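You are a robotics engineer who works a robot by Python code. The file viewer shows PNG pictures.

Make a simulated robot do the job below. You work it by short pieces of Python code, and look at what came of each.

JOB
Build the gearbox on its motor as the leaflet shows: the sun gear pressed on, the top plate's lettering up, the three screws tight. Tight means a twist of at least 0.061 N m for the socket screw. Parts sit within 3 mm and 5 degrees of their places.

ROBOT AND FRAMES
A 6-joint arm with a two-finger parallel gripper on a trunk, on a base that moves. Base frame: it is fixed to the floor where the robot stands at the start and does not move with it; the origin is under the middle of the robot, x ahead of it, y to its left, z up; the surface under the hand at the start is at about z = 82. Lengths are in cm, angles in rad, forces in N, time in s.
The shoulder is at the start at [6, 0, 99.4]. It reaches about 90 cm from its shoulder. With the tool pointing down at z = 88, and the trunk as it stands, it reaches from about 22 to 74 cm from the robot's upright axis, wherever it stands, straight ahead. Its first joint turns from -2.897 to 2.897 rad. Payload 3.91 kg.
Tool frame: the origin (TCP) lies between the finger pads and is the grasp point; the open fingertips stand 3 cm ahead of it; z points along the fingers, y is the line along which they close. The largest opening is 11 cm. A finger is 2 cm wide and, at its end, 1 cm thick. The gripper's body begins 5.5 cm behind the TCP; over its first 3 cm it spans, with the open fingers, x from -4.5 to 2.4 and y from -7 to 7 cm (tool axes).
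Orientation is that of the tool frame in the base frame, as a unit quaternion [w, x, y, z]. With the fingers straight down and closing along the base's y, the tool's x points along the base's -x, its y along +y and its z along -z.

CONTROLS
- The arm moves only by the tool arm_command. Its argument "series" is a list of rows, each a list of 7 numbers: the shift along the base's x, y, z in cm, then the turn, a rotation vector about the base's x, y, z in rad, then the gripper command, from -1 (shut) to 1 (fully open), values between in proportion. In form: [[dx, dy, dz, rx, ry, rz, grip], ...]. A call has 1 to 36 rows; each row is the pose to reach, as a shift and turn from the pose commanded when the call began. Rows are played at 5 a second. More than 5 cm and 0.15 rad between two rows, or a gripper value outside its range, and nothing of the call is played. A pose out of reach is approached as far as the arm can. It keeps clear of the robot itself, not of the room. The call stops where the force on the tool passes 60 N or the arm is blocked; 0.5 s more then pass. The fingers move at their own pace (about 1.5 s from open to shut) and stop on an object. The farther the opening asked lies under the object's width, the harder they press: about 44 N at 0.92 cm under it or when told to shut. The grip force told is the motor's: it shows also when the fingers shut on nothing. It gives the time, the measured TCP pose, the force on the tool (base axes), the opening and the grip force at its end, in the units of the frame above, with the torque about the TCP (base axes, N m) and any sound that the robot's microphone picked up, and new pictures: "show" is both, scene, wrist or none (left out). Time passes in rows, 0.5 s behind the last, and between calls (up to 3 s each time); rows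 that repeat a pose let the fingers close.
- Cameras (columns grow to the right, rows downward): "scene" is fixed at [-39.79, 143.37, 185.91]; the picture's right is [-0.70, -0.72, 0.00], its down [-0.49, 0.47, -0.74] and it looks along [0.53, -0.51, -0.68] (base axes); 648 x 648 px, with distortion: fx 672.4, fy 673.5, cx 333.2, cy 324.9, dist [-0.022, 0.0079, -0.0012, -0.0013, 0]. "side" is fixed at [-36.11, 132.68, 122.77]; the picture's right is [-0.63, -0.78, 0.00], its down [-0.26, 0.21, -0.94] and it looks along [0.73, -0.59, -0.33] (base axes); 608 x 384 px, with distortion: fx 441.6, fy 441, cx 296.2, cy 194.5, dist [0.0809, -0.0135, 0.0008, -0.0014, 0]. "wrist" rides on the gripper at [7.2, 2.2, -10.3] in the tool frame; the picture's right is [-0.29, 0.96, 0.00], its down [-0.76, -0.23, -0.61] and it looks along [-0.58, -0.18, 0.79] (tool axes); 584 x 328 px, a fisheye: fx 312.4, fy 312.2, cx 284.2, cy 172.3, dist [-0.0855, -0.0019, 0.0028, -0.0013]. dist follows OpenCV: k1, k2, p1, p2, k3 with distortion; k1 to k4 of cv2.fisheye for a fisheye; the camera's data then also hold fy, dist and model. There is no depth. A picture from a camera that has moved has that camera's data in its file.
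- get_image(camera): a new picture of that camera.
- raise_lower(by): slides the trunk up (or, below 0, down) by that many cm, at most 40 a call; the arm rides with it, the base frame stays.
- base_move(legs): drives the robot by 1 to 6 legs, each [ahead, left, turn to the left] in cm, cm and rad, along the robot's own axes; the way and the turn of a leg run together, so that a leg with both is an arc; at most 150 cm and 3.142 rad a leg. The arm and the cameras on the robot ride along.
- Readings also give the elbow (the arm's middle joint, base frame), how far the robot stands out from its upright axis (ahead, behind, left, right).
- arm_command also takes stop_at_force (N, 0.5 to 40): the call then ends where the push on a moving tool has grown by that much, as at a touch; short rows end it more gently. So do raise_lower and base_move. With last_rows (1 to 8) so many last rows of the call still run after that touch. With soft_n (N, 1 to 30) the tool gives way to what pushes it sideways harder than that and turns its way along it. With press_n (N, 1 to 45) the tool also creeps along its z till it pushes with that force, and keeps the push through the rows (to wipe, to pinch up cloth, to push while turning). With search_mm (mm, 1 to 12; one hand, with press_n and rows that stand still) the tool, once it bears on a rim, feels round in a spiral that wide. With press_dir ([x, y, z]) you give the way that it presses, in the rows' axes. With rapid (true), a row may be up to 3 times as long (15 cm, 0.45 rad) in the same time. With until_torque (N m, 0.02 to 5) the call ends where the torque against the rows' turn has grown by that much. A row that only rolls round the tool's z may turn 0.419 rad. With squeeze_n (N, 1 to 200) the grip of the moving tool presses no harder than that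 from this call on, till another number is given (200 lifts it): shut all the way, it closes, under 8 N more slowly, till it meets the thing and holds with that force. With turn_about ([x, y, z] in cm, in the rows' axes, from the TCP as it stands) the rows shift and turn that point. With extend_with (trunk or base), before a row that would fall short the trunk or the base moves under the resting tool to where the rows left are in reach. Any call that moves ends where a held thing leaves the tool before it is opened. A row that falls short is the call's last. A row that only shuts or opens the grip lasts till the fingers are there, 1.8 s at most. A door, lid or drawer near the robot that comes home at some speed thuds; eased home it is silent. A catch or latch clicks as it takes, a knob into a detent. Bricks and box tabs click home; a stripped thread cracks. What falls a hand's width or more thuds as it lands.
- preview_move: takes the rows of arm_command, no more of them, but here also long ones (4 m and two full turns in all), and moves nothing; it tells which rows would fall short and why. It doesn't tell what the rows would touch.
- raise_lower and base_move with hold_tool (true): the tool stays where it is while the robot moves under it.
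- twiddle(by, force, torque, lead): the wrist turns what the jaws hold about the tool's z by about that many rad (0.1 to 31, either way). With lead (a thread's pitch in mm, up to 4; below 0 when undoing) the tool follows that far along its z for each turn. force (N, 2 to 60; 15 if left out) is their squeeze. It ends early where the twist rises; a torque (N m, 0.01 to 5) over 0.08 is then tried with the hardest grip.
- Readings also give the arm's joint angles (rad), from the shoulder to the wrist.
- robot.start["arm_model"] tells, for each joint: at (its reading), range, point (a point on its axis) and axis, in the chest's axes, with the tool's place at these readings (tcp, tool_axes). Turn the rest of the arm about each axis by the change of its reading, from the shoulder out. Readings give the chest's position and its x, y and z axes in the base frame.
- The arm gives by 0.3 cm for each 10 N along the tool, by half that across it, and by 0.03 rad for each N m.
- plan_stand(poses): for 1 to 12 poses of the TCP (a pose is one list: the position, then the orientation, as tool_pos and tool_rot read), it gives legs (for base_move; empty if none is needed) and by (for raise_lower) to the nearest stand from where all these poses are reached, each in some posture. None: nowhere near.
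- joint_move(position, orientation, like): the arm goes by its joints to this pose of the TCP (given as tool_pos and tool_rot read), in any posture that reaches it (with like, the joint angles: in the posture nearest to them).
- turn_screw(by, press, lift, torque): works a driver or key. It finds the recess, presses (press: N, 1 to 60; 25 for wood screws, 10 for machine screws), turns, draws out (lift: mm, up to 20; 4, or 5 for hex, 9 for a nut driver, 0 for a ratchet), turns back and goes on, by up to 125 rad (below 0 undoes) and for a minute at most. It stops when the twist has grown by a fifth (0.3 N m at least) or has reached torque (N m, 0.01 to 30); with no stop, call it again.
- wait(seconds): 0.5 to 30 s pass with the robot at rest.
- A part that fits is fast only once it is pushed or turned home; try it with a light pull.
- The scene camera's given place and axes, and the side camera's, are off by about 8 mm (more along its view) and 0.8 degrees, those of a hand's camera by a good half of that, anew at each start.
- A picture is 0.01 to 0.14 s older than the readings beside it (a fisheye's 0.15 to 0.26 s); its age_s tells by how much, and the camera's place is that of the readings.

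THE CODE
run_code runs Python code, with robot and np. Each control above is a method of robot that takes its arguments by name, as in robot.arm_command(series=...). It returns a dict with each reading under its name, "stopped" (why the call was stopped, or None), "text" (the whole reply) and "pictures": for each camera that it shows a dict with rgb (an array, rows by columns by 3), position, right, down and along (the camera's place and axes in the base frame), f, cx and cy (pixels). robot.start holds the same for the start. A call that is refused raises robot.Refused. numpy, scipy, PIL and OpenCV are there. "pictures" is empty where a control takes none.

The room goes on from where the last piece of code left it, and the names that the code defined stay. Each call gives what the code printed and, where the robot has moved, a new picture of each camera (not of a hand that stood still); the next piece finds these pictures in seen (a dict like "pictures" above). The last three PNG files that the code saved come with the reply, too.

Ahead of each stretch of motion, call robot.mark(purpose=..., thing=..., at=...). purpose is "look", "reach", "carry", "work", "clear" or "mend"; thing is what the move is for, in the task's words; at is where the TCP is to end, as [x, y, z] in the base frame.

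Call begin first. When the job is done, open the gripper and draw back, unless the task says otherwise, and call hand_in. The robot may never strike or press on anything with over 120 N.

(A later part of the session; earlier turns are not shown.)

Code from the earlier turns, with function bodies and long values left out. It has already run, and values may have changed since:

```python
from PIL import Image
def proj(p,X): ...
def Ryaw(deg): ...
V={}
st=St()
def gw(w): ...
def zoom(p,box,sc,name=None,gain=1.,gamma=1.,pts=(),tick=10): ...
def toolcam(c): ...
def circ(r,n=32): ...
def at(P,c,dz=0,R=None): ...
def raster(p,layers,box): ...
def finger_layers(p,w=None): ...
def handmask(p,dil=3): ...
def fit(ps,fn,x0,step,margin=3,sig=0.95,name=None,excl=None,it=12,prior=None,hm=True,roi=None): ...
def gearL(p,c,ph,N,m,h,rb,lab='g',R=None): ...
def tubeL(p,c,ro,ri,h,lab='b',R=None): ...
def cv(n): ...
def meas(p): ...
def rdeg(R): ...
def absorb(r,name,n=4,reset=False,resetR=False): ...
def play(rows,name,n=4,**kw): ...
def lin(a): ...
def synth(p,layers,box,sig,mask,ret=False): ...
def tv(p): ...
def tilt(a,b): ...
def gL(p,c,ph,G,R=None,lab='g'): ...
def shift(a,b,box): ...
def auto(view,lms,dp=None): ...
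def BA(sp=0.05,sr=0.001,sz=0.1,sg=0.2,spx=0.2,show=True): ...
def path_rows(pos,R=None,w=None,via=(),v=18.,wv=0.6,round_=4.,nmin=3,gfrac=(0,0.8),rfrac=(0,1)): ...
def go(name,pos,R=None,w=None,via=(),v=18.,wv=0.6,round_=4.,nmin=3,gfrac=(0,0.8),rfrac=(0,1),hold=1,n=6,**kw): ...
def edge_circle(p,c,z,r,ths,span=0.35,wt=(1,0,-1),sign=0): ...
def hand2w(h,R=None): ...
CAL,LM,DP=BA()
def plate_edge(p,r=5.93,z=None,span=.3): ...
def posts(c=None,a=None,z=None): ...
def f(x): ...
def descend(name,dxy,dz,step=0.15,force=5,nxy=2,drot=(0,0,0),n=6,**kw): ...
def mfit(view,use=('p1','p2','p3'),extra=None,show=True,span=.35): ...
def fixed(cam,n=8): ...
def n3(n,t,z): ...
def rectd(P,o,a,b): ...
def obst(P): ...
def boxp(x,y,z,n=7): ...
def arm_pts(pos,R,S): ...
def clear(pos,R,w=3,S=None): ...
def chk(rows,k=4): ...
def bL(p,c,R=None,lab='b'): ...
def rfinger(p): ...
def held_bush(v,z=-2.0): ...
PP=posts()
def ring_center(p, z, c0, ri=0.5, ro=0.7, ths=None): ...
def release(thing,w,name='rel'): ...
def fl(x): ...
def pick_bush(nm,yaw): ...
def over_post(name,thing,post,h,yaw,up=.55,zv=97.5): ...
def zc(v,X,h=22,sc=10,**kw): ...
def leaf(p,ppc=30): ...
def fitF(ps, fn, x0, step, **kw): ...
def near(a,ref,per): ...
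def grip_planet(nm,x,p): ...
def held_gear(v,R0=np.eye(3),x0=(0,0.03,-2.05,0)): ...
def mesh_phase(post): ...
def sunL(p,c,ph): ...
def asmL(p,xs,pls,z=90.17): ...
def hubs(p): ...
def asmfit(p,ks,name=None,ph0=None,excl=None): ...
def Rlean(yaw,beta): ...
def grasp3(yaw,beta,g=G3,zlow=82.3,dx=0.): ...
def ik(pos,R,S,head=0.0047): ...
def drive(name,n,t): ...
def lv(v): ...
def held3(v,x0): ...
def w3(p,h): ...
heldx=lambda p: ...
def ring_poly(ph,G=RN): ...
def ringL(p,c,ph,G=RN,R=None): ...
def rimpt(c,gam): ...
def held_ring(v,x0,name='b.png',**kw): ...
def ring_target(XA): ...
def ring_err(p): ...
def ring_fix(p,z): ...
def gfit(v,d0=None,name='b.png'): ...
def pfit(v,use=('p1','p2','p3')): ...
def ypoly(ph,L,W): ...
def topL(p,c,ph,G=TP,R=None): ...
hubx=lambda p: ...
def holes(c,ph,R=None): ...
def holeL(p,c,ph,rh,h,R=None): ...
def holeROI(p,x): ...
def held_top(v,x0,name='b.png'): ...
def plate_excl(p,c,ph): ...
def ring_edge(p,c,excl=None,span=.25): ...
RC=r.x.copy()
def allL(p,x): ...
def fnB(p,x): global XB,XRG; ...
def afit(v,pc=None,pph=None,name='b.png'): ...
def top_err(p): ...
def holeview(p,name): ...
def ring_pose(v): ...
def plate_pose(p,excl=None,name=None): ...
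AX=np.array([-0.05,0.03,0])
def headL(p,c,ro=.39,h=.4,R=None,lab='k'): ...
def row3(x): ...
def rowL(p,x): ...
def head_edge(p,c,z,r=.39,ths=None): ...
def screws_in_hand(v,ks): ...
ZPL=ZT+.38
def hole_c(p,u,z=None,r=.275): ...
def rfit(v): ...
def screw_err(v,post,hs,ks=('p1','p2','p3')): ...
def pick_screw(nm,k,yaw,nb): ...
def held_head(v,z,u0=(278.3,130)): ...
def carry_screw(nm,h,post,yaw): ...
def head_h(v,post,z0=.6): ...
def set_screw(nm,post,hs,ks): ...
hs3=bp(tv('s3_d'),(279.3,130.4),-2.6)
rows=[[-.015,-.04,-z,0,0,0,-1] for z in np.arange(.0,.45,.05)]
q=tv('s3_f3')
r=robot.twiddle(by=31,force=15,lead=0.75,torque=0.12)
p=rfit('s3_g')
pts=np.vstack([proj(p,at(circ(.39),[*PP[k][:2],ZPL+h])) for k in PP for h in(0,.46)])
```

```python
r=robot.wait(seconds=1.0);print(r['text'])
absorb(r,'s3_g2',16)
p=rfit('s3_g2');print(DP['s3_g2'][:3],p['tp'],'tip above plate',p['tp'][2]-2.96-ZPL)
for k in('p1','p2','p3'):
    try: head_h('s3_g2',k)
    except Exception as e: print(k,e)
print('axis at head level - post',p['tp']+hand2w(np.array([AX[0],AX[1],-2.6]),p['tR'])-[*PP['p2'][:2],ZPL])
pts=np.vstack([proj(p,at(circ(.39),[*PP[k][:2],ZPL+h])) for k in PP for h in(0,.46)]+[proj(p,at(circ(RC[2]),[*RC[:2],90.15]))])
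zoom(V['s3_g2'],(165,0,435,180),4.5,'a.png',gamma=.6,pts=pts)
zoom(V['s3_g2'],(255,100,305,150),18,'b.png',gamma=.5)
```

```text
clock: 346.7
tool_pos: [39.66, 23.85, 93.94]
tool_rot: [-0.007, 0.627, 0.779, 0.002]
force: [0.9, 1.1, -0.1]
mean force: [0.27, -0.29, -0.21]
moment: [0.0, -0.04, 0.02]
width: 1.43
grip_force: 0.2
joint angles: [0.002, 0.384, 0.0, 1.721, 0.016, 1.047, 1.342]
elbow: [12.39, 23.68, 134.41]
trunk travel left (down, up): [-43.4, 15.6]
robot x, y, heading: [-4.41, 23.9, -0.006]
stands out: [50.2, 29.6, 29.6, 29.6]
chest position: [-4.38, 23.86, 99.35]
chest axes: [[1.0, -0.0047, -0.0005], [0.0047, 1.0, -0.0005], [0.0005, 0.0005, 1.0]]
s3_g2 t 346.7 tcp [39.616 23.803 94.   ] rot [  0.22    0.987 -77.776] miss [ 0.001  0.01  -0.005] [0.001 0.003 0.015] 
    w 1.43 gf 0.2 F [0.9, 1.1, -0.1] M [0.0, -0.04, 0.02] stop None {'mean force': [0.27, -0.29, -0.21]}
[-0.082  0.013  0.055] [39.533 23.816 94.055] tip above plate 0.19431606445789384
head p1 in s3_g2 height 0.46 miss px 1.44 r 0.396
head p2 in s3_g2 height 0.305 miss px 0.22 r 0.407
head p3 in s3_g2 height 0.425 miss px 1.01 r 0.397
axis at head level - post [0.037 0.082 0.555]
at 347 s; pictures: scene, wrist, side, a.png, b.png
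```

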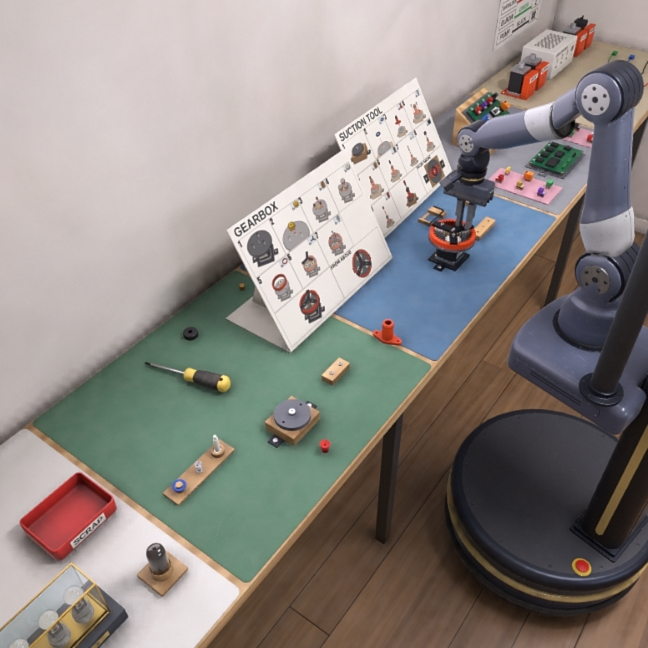

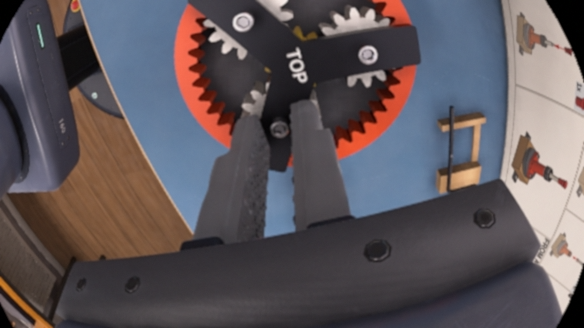

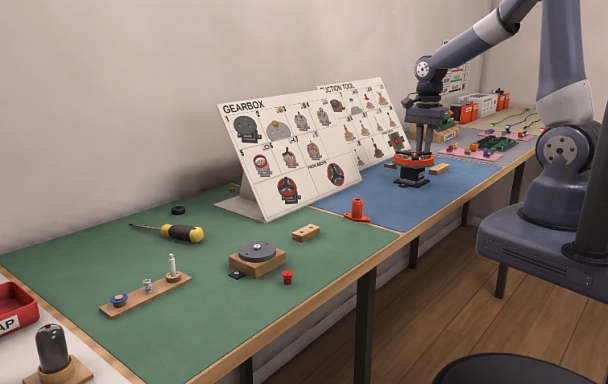

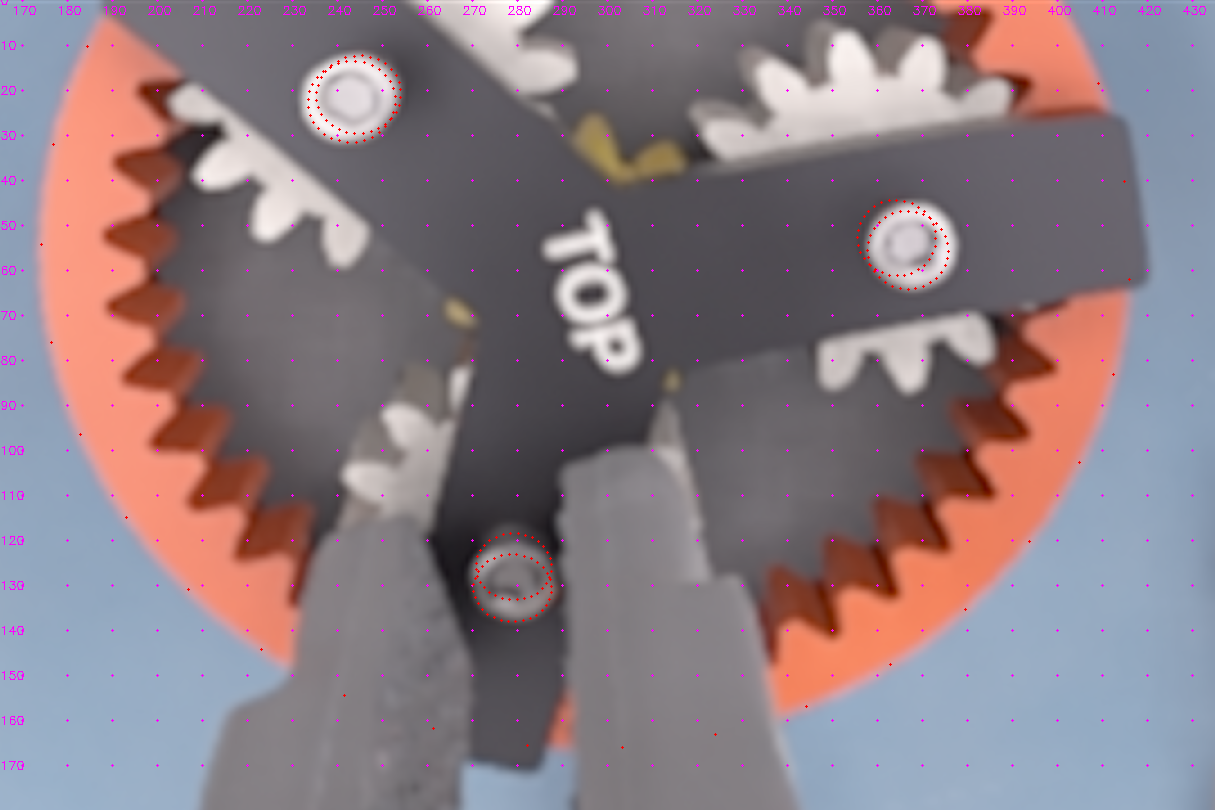

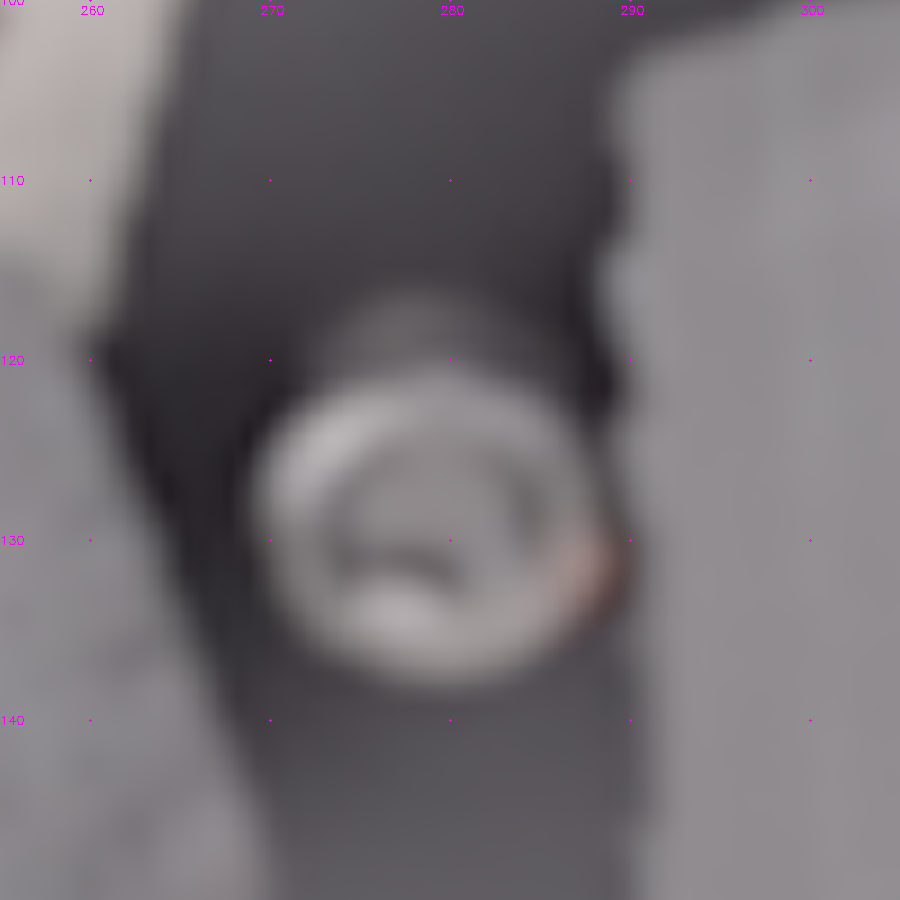

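```python
r=robot.twiddle(by=12,force=15,lead=0.7,torque=0.12);print(r['text'])
st.g=gw(r['width']);absorb(r,'s3_h',10,reset=True,resetR=True)
zoom(V['s3_h'],(200,60,400,260),4,'a.png',gamma=.7)
```

```text
clock: 356.5
tool_pos: [39.64, 23.87, 93.93]
tool_rot: [-0.007, 0.638, 0.77, 0.001]
force: [0.5, 0.3, -0.5]
mean force: [0.4, 0.1, 0.55]
moment: [-0.06, -0.01, -0.02]
width: 1.35
grip_force: 0.1
joint angles: [0.002, 0.382, 0.0, 1.721, 0.016, 1.047, 1.37]
elbow: [12.39, 23.68, 134.41]
trunk travel left (down, up): [-43.4, 15.6]
robot x, y, heading: [-4.41, 23.9, -0.006]
stands out: [50.1, 29.6, 29.6, 29.6]
chest position: [-4.38, 23.86, 99.35]
chest axes: [[1.0, -0.0047, -0.0005], [0.0047, 1.0, -0.0005], [0.0005, 0.0005, 1.0]]
fingers rolled: 0.855
strokes: 2
stopped: the twist at the wrist rose to the torque asked for
s3_h t 356.5 tcp [39.545 23.762 93.958] rot [  0.147   1.023 -79.247] miss [-0.071 -0.039 -0.043] [-0.041  0.076 -1.469] 
    w 1.35 gf 0.1 F [0.5, 0.3, -0.5] M [-0.06, -0.01, -0.02] stop the twist at the wrist rose to the torque asked for {'mean force': [0.4, 0.1, 0.55], 'fingers rolled': 0.855, 'strokes': 2}
at 356 s; pictures: scene, wrist, side, a.png
```

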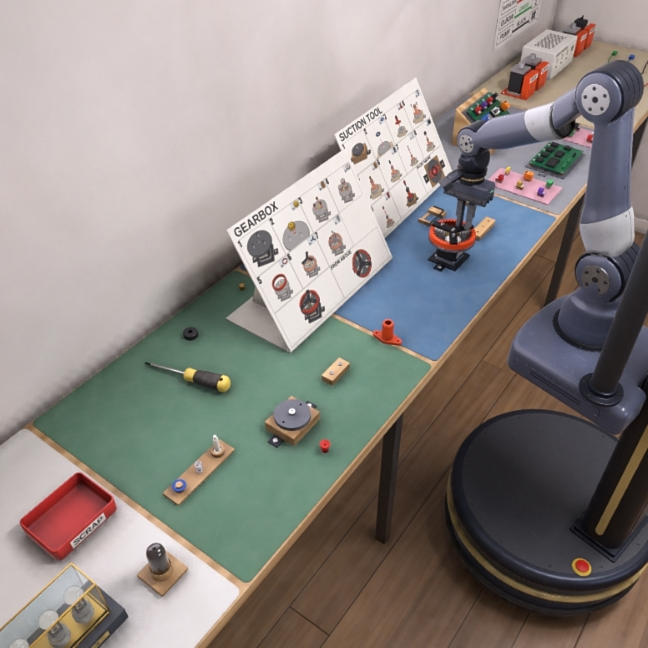

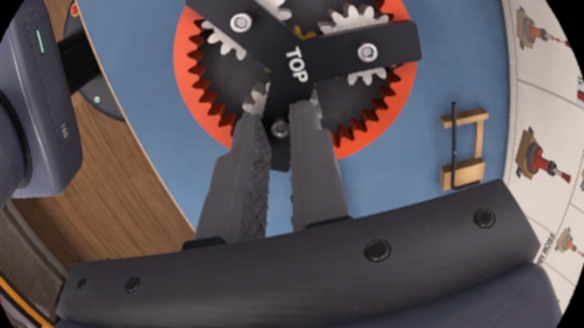

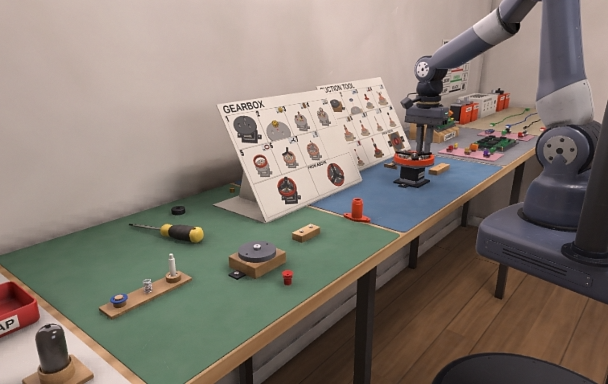

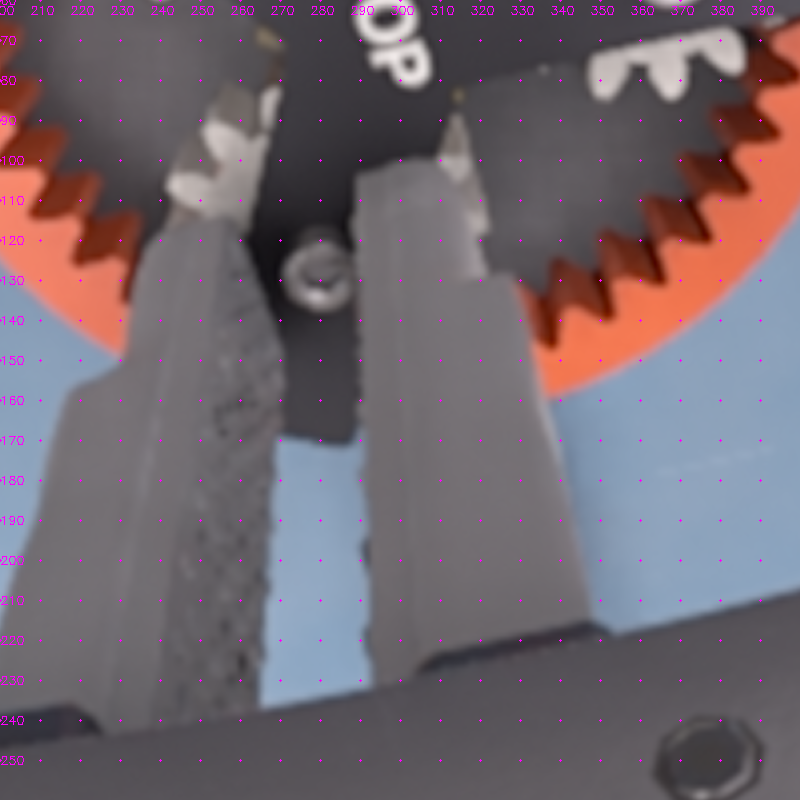

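```python
OFF=np.array([0.07,-0.11,0])
R=Ryaw(80)
tgt=np.r_[PP['p1'][:2],95.15]-hand2w([AX[0],AX[1],0],R)+OFF
via=[st.p+[0,0,1.7],tgt+[0,0,.6]]
rows=path_rows(tgt,R,1.9,via,4.,0.68,1.0,3,(0,.5),(0,1));print(len(rows));print(np.round(np.array(rows)[:, :3]+st.p,2)[::2]);print(chk(rows))
```

```text
24
[[39.54 23.76 94.07]
 [39.54 23.76 94.63]
 [39.63 23.84 95.28]
 [40.05 24.19 95.64]
 [40.56 24.63 95.68]
 [41.07 25.06 95.69]
 [41.58 25.5  95.7 ]
 [42.09 25.93 95.72]
 [42.6  26.37 95.73]
 [43.11 26.81 95.72]
 [43.52 27.15 95.47]
 [43.52 27.16 95.17]]
[('hand-motor', 8.9), ('hand-G', 11.5), ('neck-motor', 12.3), ('finger-G', 13.1)]
8.898168052401012
at 356 s; pictures: none, as the robot has not moved
```

```python
robot.mark(purpose='reach',thing='second screw',at=[float(tgt[0]),float(tgt[1]),94.13])
play(list(rows)+[rows[-1]],'s2_h',n=12)
def axis_err(v,post):
    p=rfit(v);s=p['tp']+hand2w([AX[0],AX[1],-2.96],p['tR'])-[*PP[post][:2],ZPL];print(v,'dp',DP[v][:3],'tip axis - post',s)
    for k in PP:
        try: head_h(v,k)
        except Exception as e: print(k,'n/a')
    pts=np.vstack([proj(p,at(circ(.39),[*PP[k][:2],ZPL+.46])) for k in PP]+[proj(p,at(circ(RC[2]),[*RC[:2],90.15]))])
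    zoom(V[v],(160,0,440,240),4,'a.png',gamma=.6,pts=pts)
    return s
s=axis_err('s2_h','p1')
```

```text
s2_h t 361.6 tcp [43.618 27.089 95.165] rot [ 0.122  0.267 79.886] miss [ 0.144 -0.104  0.023] [-0.11   0.401 -0.176] 
    w 1.92 gf 0.1 F [-0.5, -0.2, -0.5] M [0.01, 0.0, -0.02] stop None {}
s2_h dp [-0.047  0.18   0.08 ] tip axis - post [ 0.103 -0.001  1.384]
head p1 in s2_h height 0.67 miss px 0.26 r 0.391
head p2 in s2_h height 0.455 miss px 0.54 r 0.392
head p3 in s2_h height 0.7 miss px 0.23 r 0.397
at 362 s; pictures: scene, wrist, side, a.png
```

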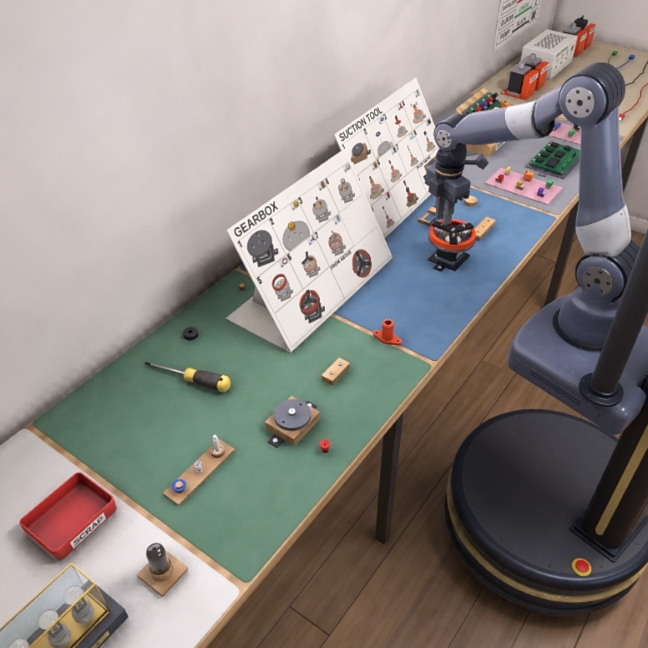

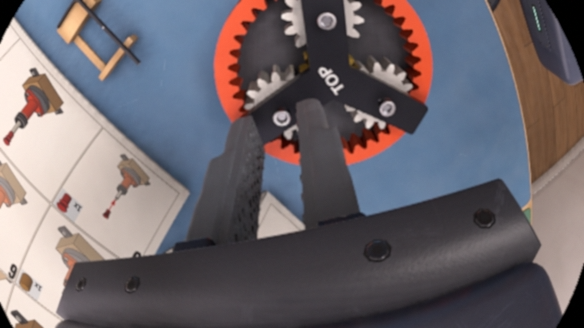

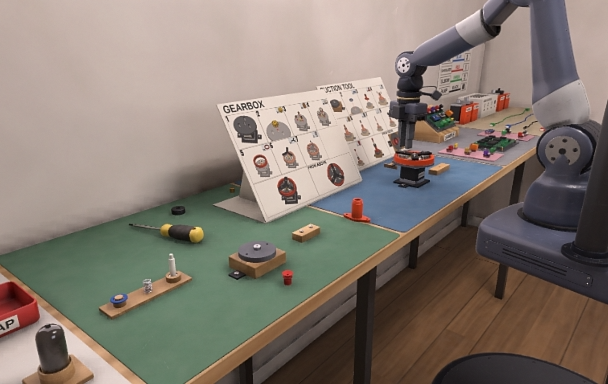

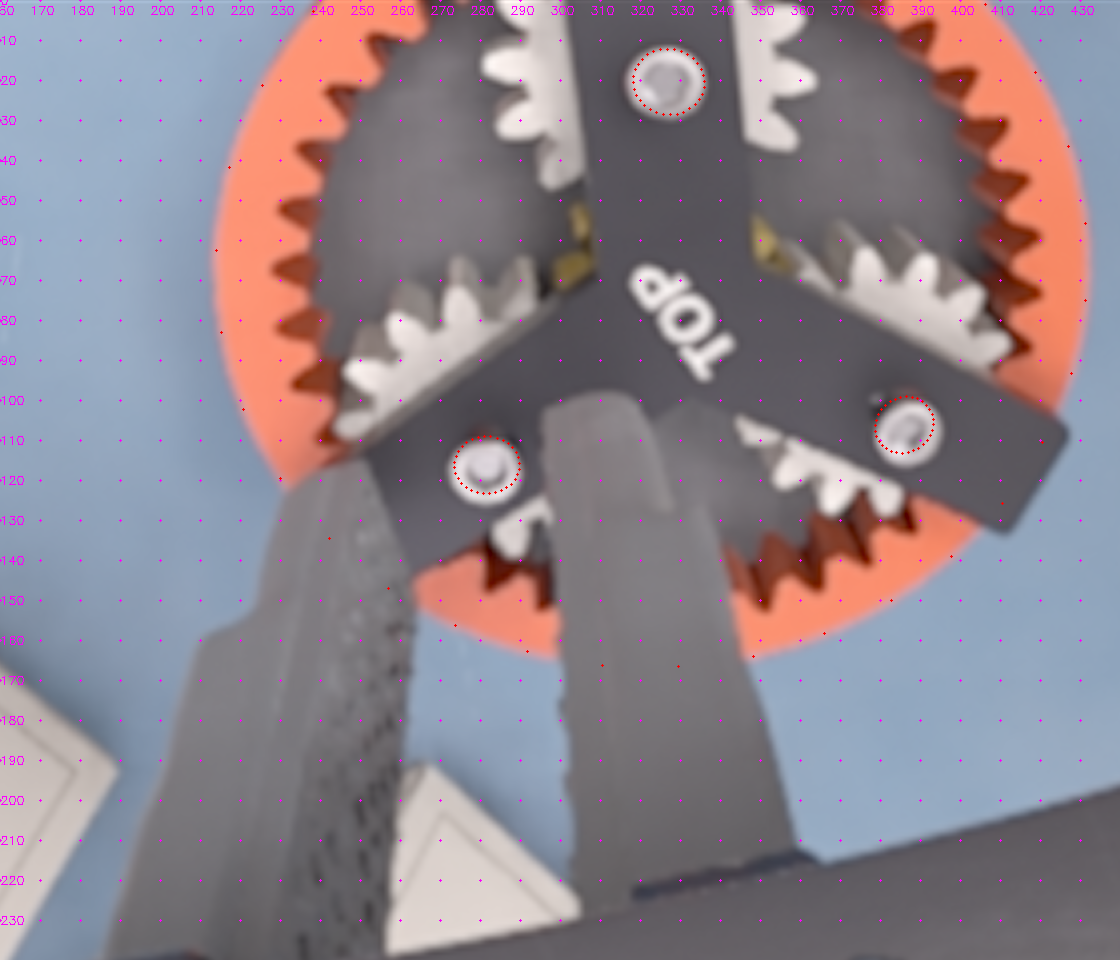

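```python
go('s2_i',st.p+[-s[0]*.7,-s[1]*.7,0.32-s[2]],R=Ryaw(80),w=1.5,v=2.5,n=12,hold=1,stop_at_force=4)
s=axis_err('s2_i','p1')
```

```text
s2_i t 363.2 tcp [43.528 27.152 94.116] rot [ 0.13  -0.009 79.918] miss [0.006 0.086 0.035] [ 0.182  0.132 -0.153] 
    w 1.61 gf 0.0 F [-0.3, 0.2, 0.0] M [0.0, -0.01, 0.0] stop None {}
s2_i dp [0.005 0.164 0.031] tip axis - post [0.074 0.053 0.286]
head p1 in s2_i height 0.67 miss px 0.08 r 0.392
head p2 in s2_i height 0.49 miss px 0.99 r 0.392
head p3 in s2_i height 0.735 miss px 0.5 r 0.394
at 363 s; pictures: scene, wrist, side, a.png
```

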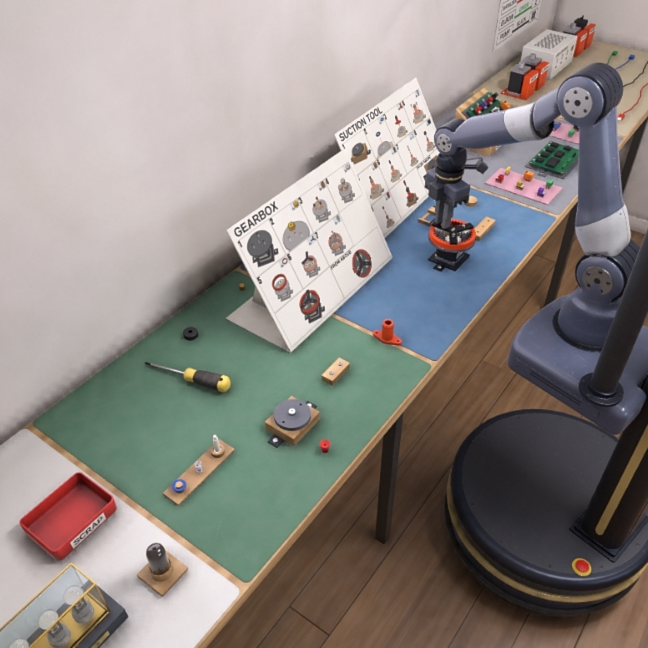

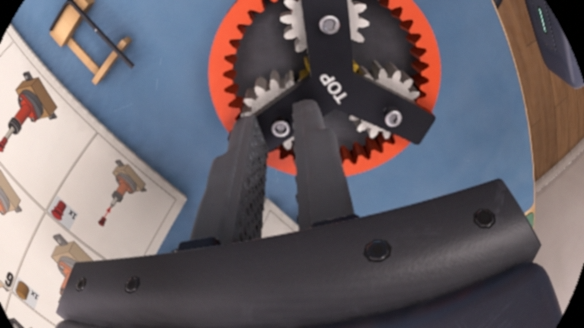

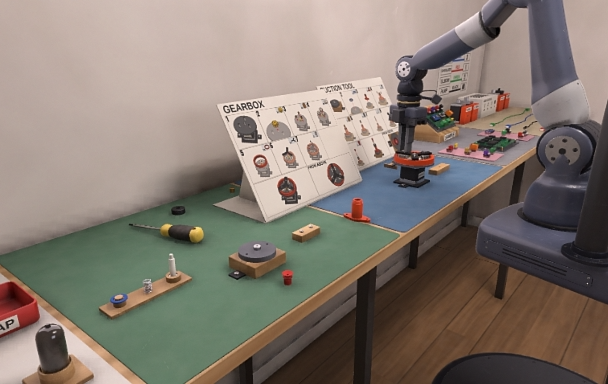

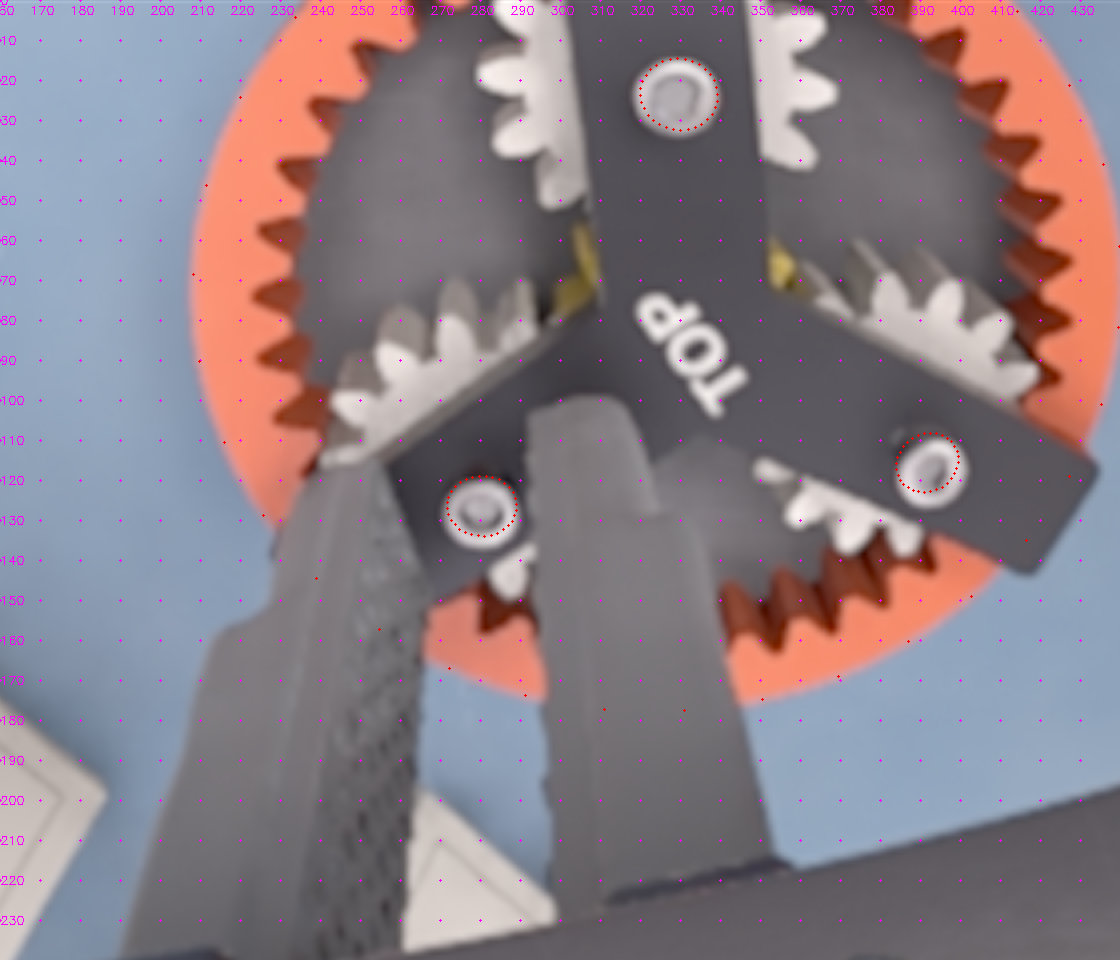

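```python
robot.mark(purpose='work',thing='second screw',at=[float(st.p[0]),float(st.p[1]),float(st.p[2]-.12)])
r=robot.twiddle(by=20,force=15,lead=0.7,torque=0.12);print(r['text'])
st.g=gw(r['width']);absorb(r,'s2_j',10,reset=True,resetR=True)
s=axis_err('s2_j','p1')
```

```text
clock: 393.6
tool_pos: [43.39, 27.19, 94.19]
tool_rot: [0.0, 0.808, 0.589, -0.001]
force: [0.6, 1.0, -0.8]
mean force: [-0.39, 0.23, -0.72]
moment: [-0.01, -0.01, 0.02]
width: 1.39
grip_force: 0.0
joint angles: [-0.084, 0.471, 0.0, 1.592, 0.0, 1.08, 1.96]
elbow: [15.49, 24.8, 133.17]
trunk travel left (down, up): [-43.4, 15.6]
robot x, y, heading: [-4.41, 23.9, -0.006]
stands out: [54.6, 29.6, 29.6, 29.6]
chest position: [-4.37, 23.87, 99.35]
chest axes: [[1.0, -0.0047, -0.0006], [0.0047, 1.0, -0.0005], [0.0006, 0.0005, 1.0]]
fingers rolled: 9.338
strokes: 6
stopped: it turns too hard, or the strokes slip, at about 0.10 N m
s2_j t 393.6 tcp [43.431 27.083 94.165] rot [  -0.084    0.052 -107.808] miss [-0.096 -0.052  0.056] [  0.186  -0.077 172.243] 
    w 1.39 gf 0.0 F [0.6, 1.0, -0.8] M [-0.01, -0.01, 0.02] stop it turns too hard, or the strokes slip, at about 0.10 N m {'mean force': [-0.39, 0.23, -0.72], 'fingers rolled': 9.338, 'strokes': 6}
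s2_j dp [-0.     0.117 -0.01 ] tip axis - post [0.053 0.014 0.294]
head p1 in s2_j height 0.27 miss px 0.02 r 0.385
head p2 in s2_j height 0.635 miss px 0.95 r 0.36
head p3 in s2_j height 0.62 miss px 1.02 r 0.391
at 394 s; pictures: scene, wrist, side, a.png
```

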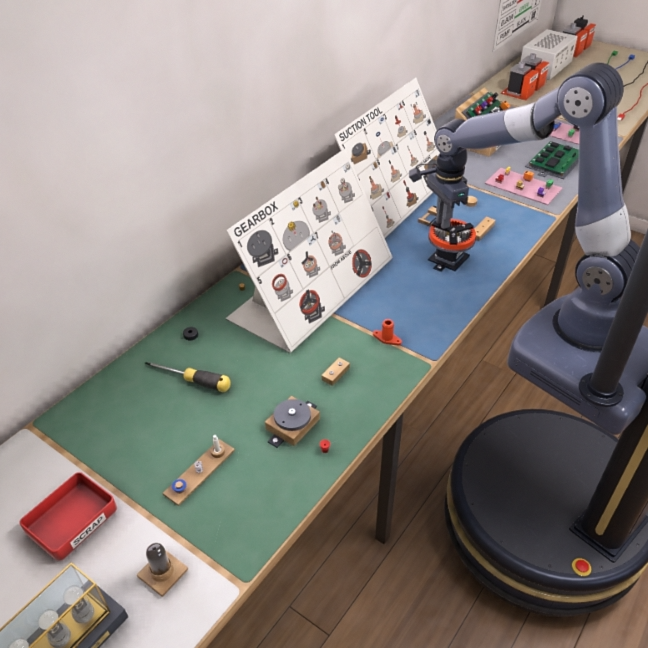

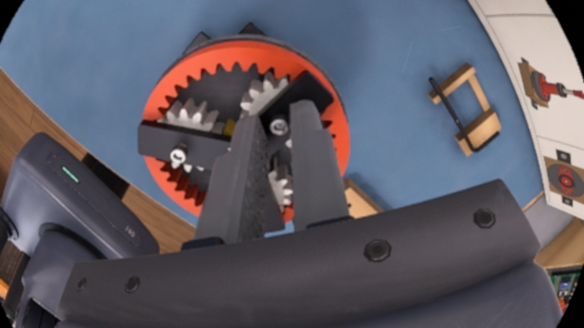

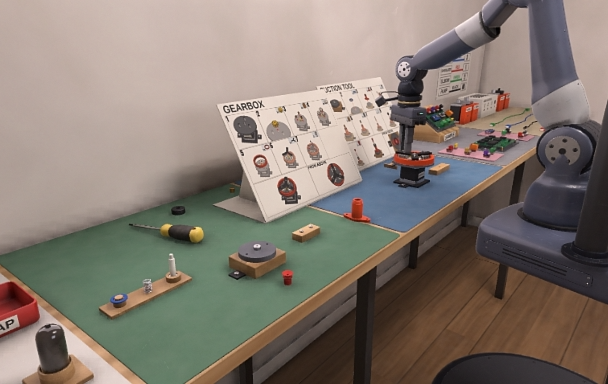

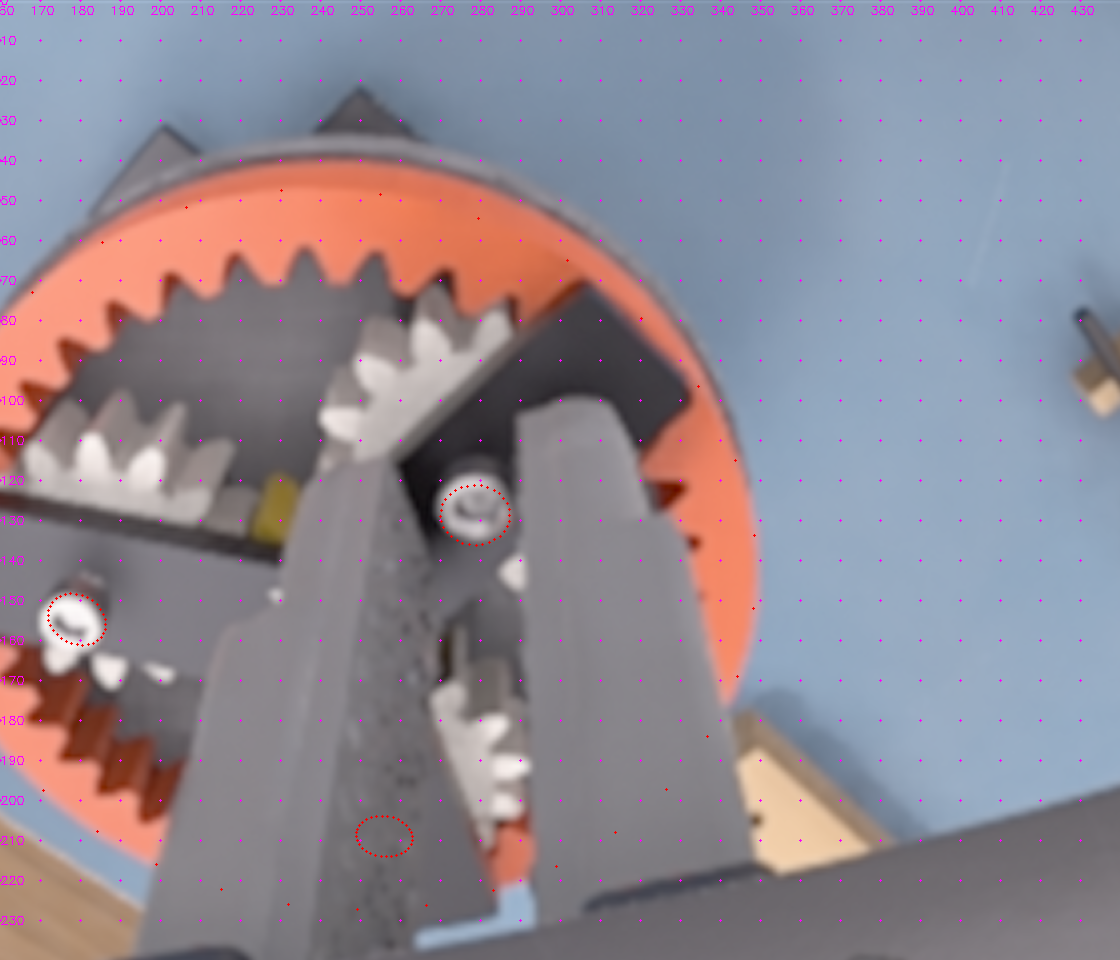

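```python
print(chk(path_rows(st.p,Ryaw(-165),None,(),4.,0.68,1.0,3,(0,.5),(0,1))))
g=st.g
play([[-.03*f,0,-.16*f,0,0,0,g] for f in(.35,.7,1,1)],'s2_k',n=10,stop_at_force=4,squeeze_n=200)
s=axis_err('s2_k','p1')
assert s[2]>.05
r=robot.twiddle(by=2,force=40,lead=0.7,torque=0.12);print(r['text'])
st.g=gw(r['width']);absorb(r,'s2_l',10,reset=True,resetR=True)
s=axis_err('s2_l','p1')
```

```text
[('hand-motor', 9.1), ('hand-G', 9.5), ('neck-motor', 12.4), ('finger-G', 12.8)]
9.061279666370112
s2_k t 394.6 tcp [43.456 27.081 93.976] rot [  -0.09     0.052 -107.799] miss [ 0.086 -0.002 -0.044] [-0.004  0.006  0.015] 
    w 1.39 gf 0.1 F [0.7, 0.4, 0.3] M [0.0, 0.01, 0.01] stop None {}
s2_k dp [-0.023  0.12  -0.009] tip axis - post [0.056 0.016 0.106]
head p1 in s2_k height 0.265 miss px 0.27 r 0.394
head p2 in s2_k height 0.675 miss px 1.03 r 0.509
head p3 in s2_k height 0.625 miss px 1.1 r 0.395
clock: 402.9
tool_pos: [43.48, 27.07, 94.04]
tool_rot: [0.001, 0.704, 0.71, -0.001]
force: [-0.9, 0.0, 0.3]
mean force: [-0.14, 0.06, -0.32]
moment: [0.0, 0.0, 0.02]
width: 1.46
grip_force: 0.1
joint angles: [-0.086, 0.471, 0.0, 1.595, -0.003, 1.072, 1.644]
elbow: [15.43, 24.89, 133.25]
trunk travel left (down, up): [-43.4, 15.6]
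robot x, y, heading: [-4.41, 23.9, -0.006]
stands out: [53.6, 29.6, 29.6, 29.6]
chest position: [-4.37, 23.87, 99.35]
chest axes: [[1.0, -0.0047, -0.0006], [0.0047, 1.0, -0.0005], [0.0006, 0.0005, 1.0]]
fingers rolled: 0.611
strokes: 2
stopped: the twist at the wrist rose to the torque asked for
s2_l t 402.9 tcp [43.514 27.075 94.049] rot [ -0.071  -0.202 -89.527] miss [ 0.071 -0.007  0.066] [-0.163 -0.141 18.273] 
    w 1.46 gf 0.1 F [-0.9, 0.0, 0.3] M [0.0, 0.0, 0.02] stop the twist at the wrist rose to the torque asked for {'mean force': [-0.14, 0.06, -0.32], 'fingers rolled': 0.611, 'strokes': 2}
s2_l dp [-0.077  0.108 -0.078] tip axis - post [0.054 0.001 0.11 ]
head p1 in s2_l height 0.22 miss px 0.72 r 0.382
head p2 in s2_l height 0.77 miss px 2.24 r 0.407
head p3 in s2_l height 0.6 miss px 0.99 r 0.389
at 403 s; pictures: scene, wrist, side, a.png
```

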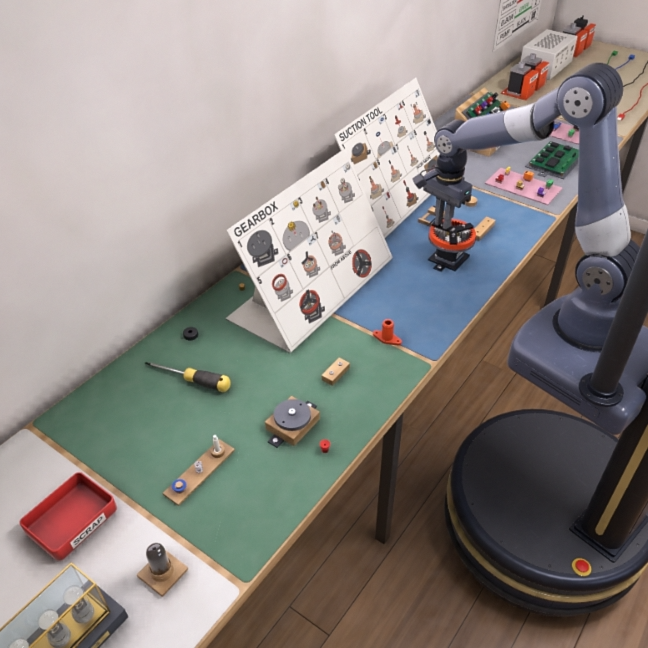

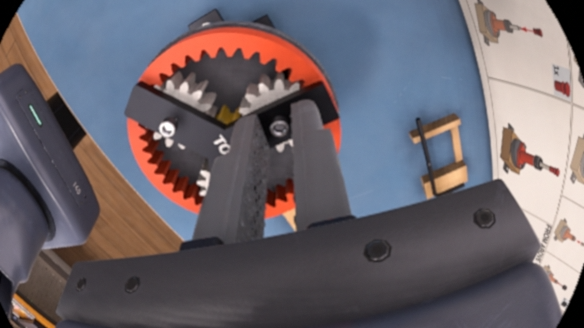

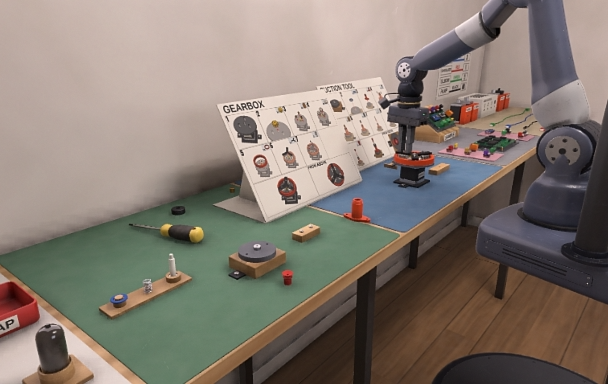

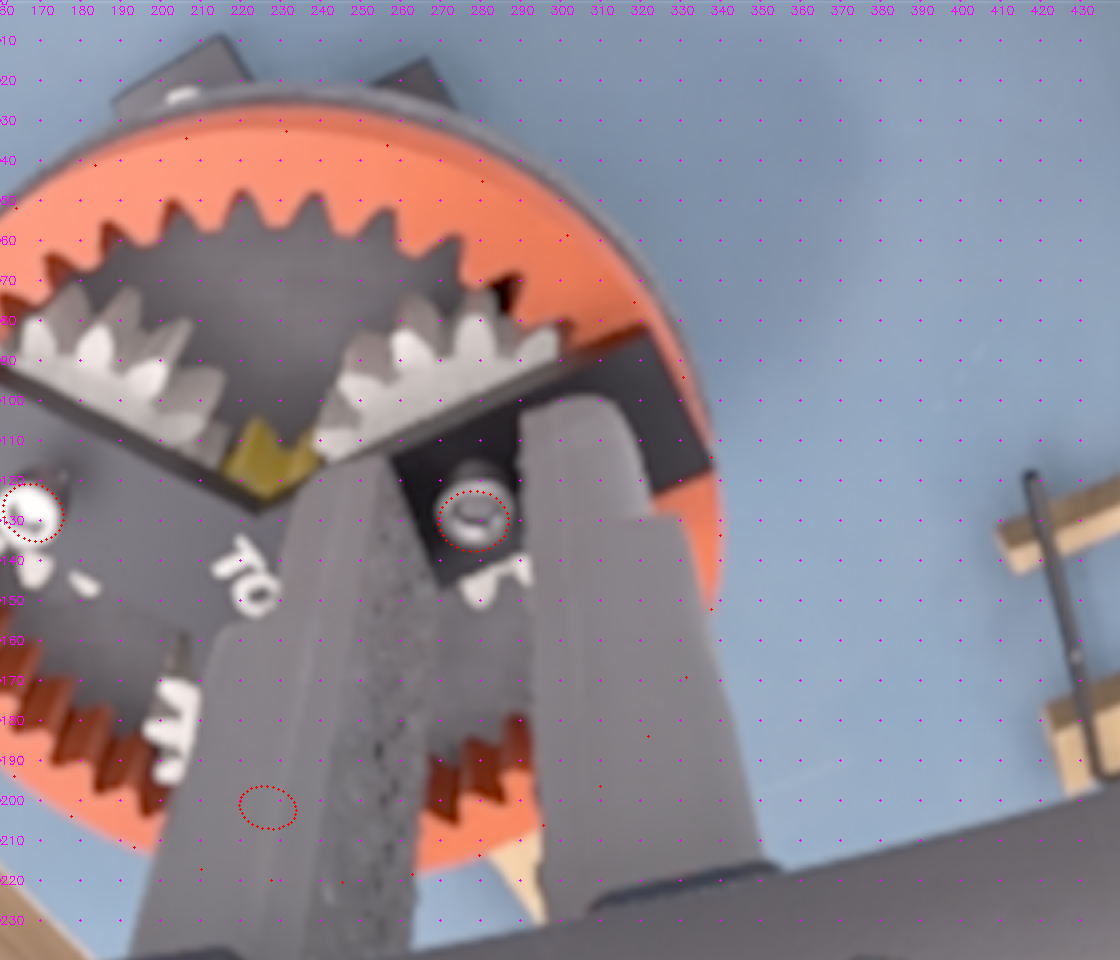

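```python
R=Ryaw(80)
OFF=np.array([0.02,-0.12,0])
tgt=np.r_[PP['p3'][:2],95.15]-hand2w([AX[0],AX[1],0],R)+OFF
via=[st.p+[0,0,1.7],tgt+[0,0,.6]]
rows=path_rows(tgt,R,1.9,via,4.,0.68,1.0,3,(0,.5),(0,1));print(len(rows),np.array(rows)[-1]);assert chk(rows)>3
robot.mark(purpose='reach',thing='first screw',at=[float(tgt[0]),float(tgt[1]),94.15])
play(list(rows)+[rows[-1]],'s1_h',n=12)
s=axis_err('s1_h','p3');zoom(V['s1_h'],(160,0,440,240),4,'b.png',gamma=.6)
assert np.abs(s[:2]).max()<.3
go('s1_i',st.p+[-s[0]*.85,-s[1]*.85,0.32-s[2]],R=Ryaw(80),w=1.5,v=2.5,n=12,hold=1,stop_at_force=4)
s=axis_err('s1_i','p3')
```

```text
25 [-4.949  1.774  1.101 -0.002  0.005  2.959 -0.655]
[('hand-motor', 9.0), ('hand-G', 11.6), ('neck-motor', 12.4), ('finger-G', 12.7)]
s1_h t 408.4 tcp [38.556 28.839 94.999] rot [ 0.023  0.092 80.203] miss [-0.014 -0.015 -0.232] [-0.06   0.121  0.312] 
    w 1.75 gf 0.1 F [0.0, 0.8, -0.3] M [-0.02, -0.03, 0.01] stop None {}
s1_h dp [-0.024  0.176 -0.025] tip axis - post [-0.017  0.045  1.114]
head p1 in s1_h height 0.51 miss px 0.23 r 0.397
head p2 in s1_h height 0.515 miss px 0.68 r 0.39
head p3 in s1_h height 0.805 miss px 0.04 r 0.388
s1_i t 409.7 tcp [38.558 28.806 94.229] rot [ 0.027  0.076 80.137] miss [-0.027  0.004 -0.022] [-0.048  0.131  0.257] 
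    w 1.48 gf 0.0 F [0.7, 0.0, 0.7] M [-0.03, 0.01, 0.01] stop None {}
s1_i dp [-0.06   0.199 -0.005] tip axis - post [-0.051  0.035  0.363]
head p1 in s1_i height 0.495 miss px 0.23 r 0.399
head p2 in s1_i height 0.5 miss px 0.44 r 0.39
head p3 in s1_i height 0.755 miss px 0.04 r 0.389
at 410 s; pictures: scene, wrist, side, b.png, a.png
```

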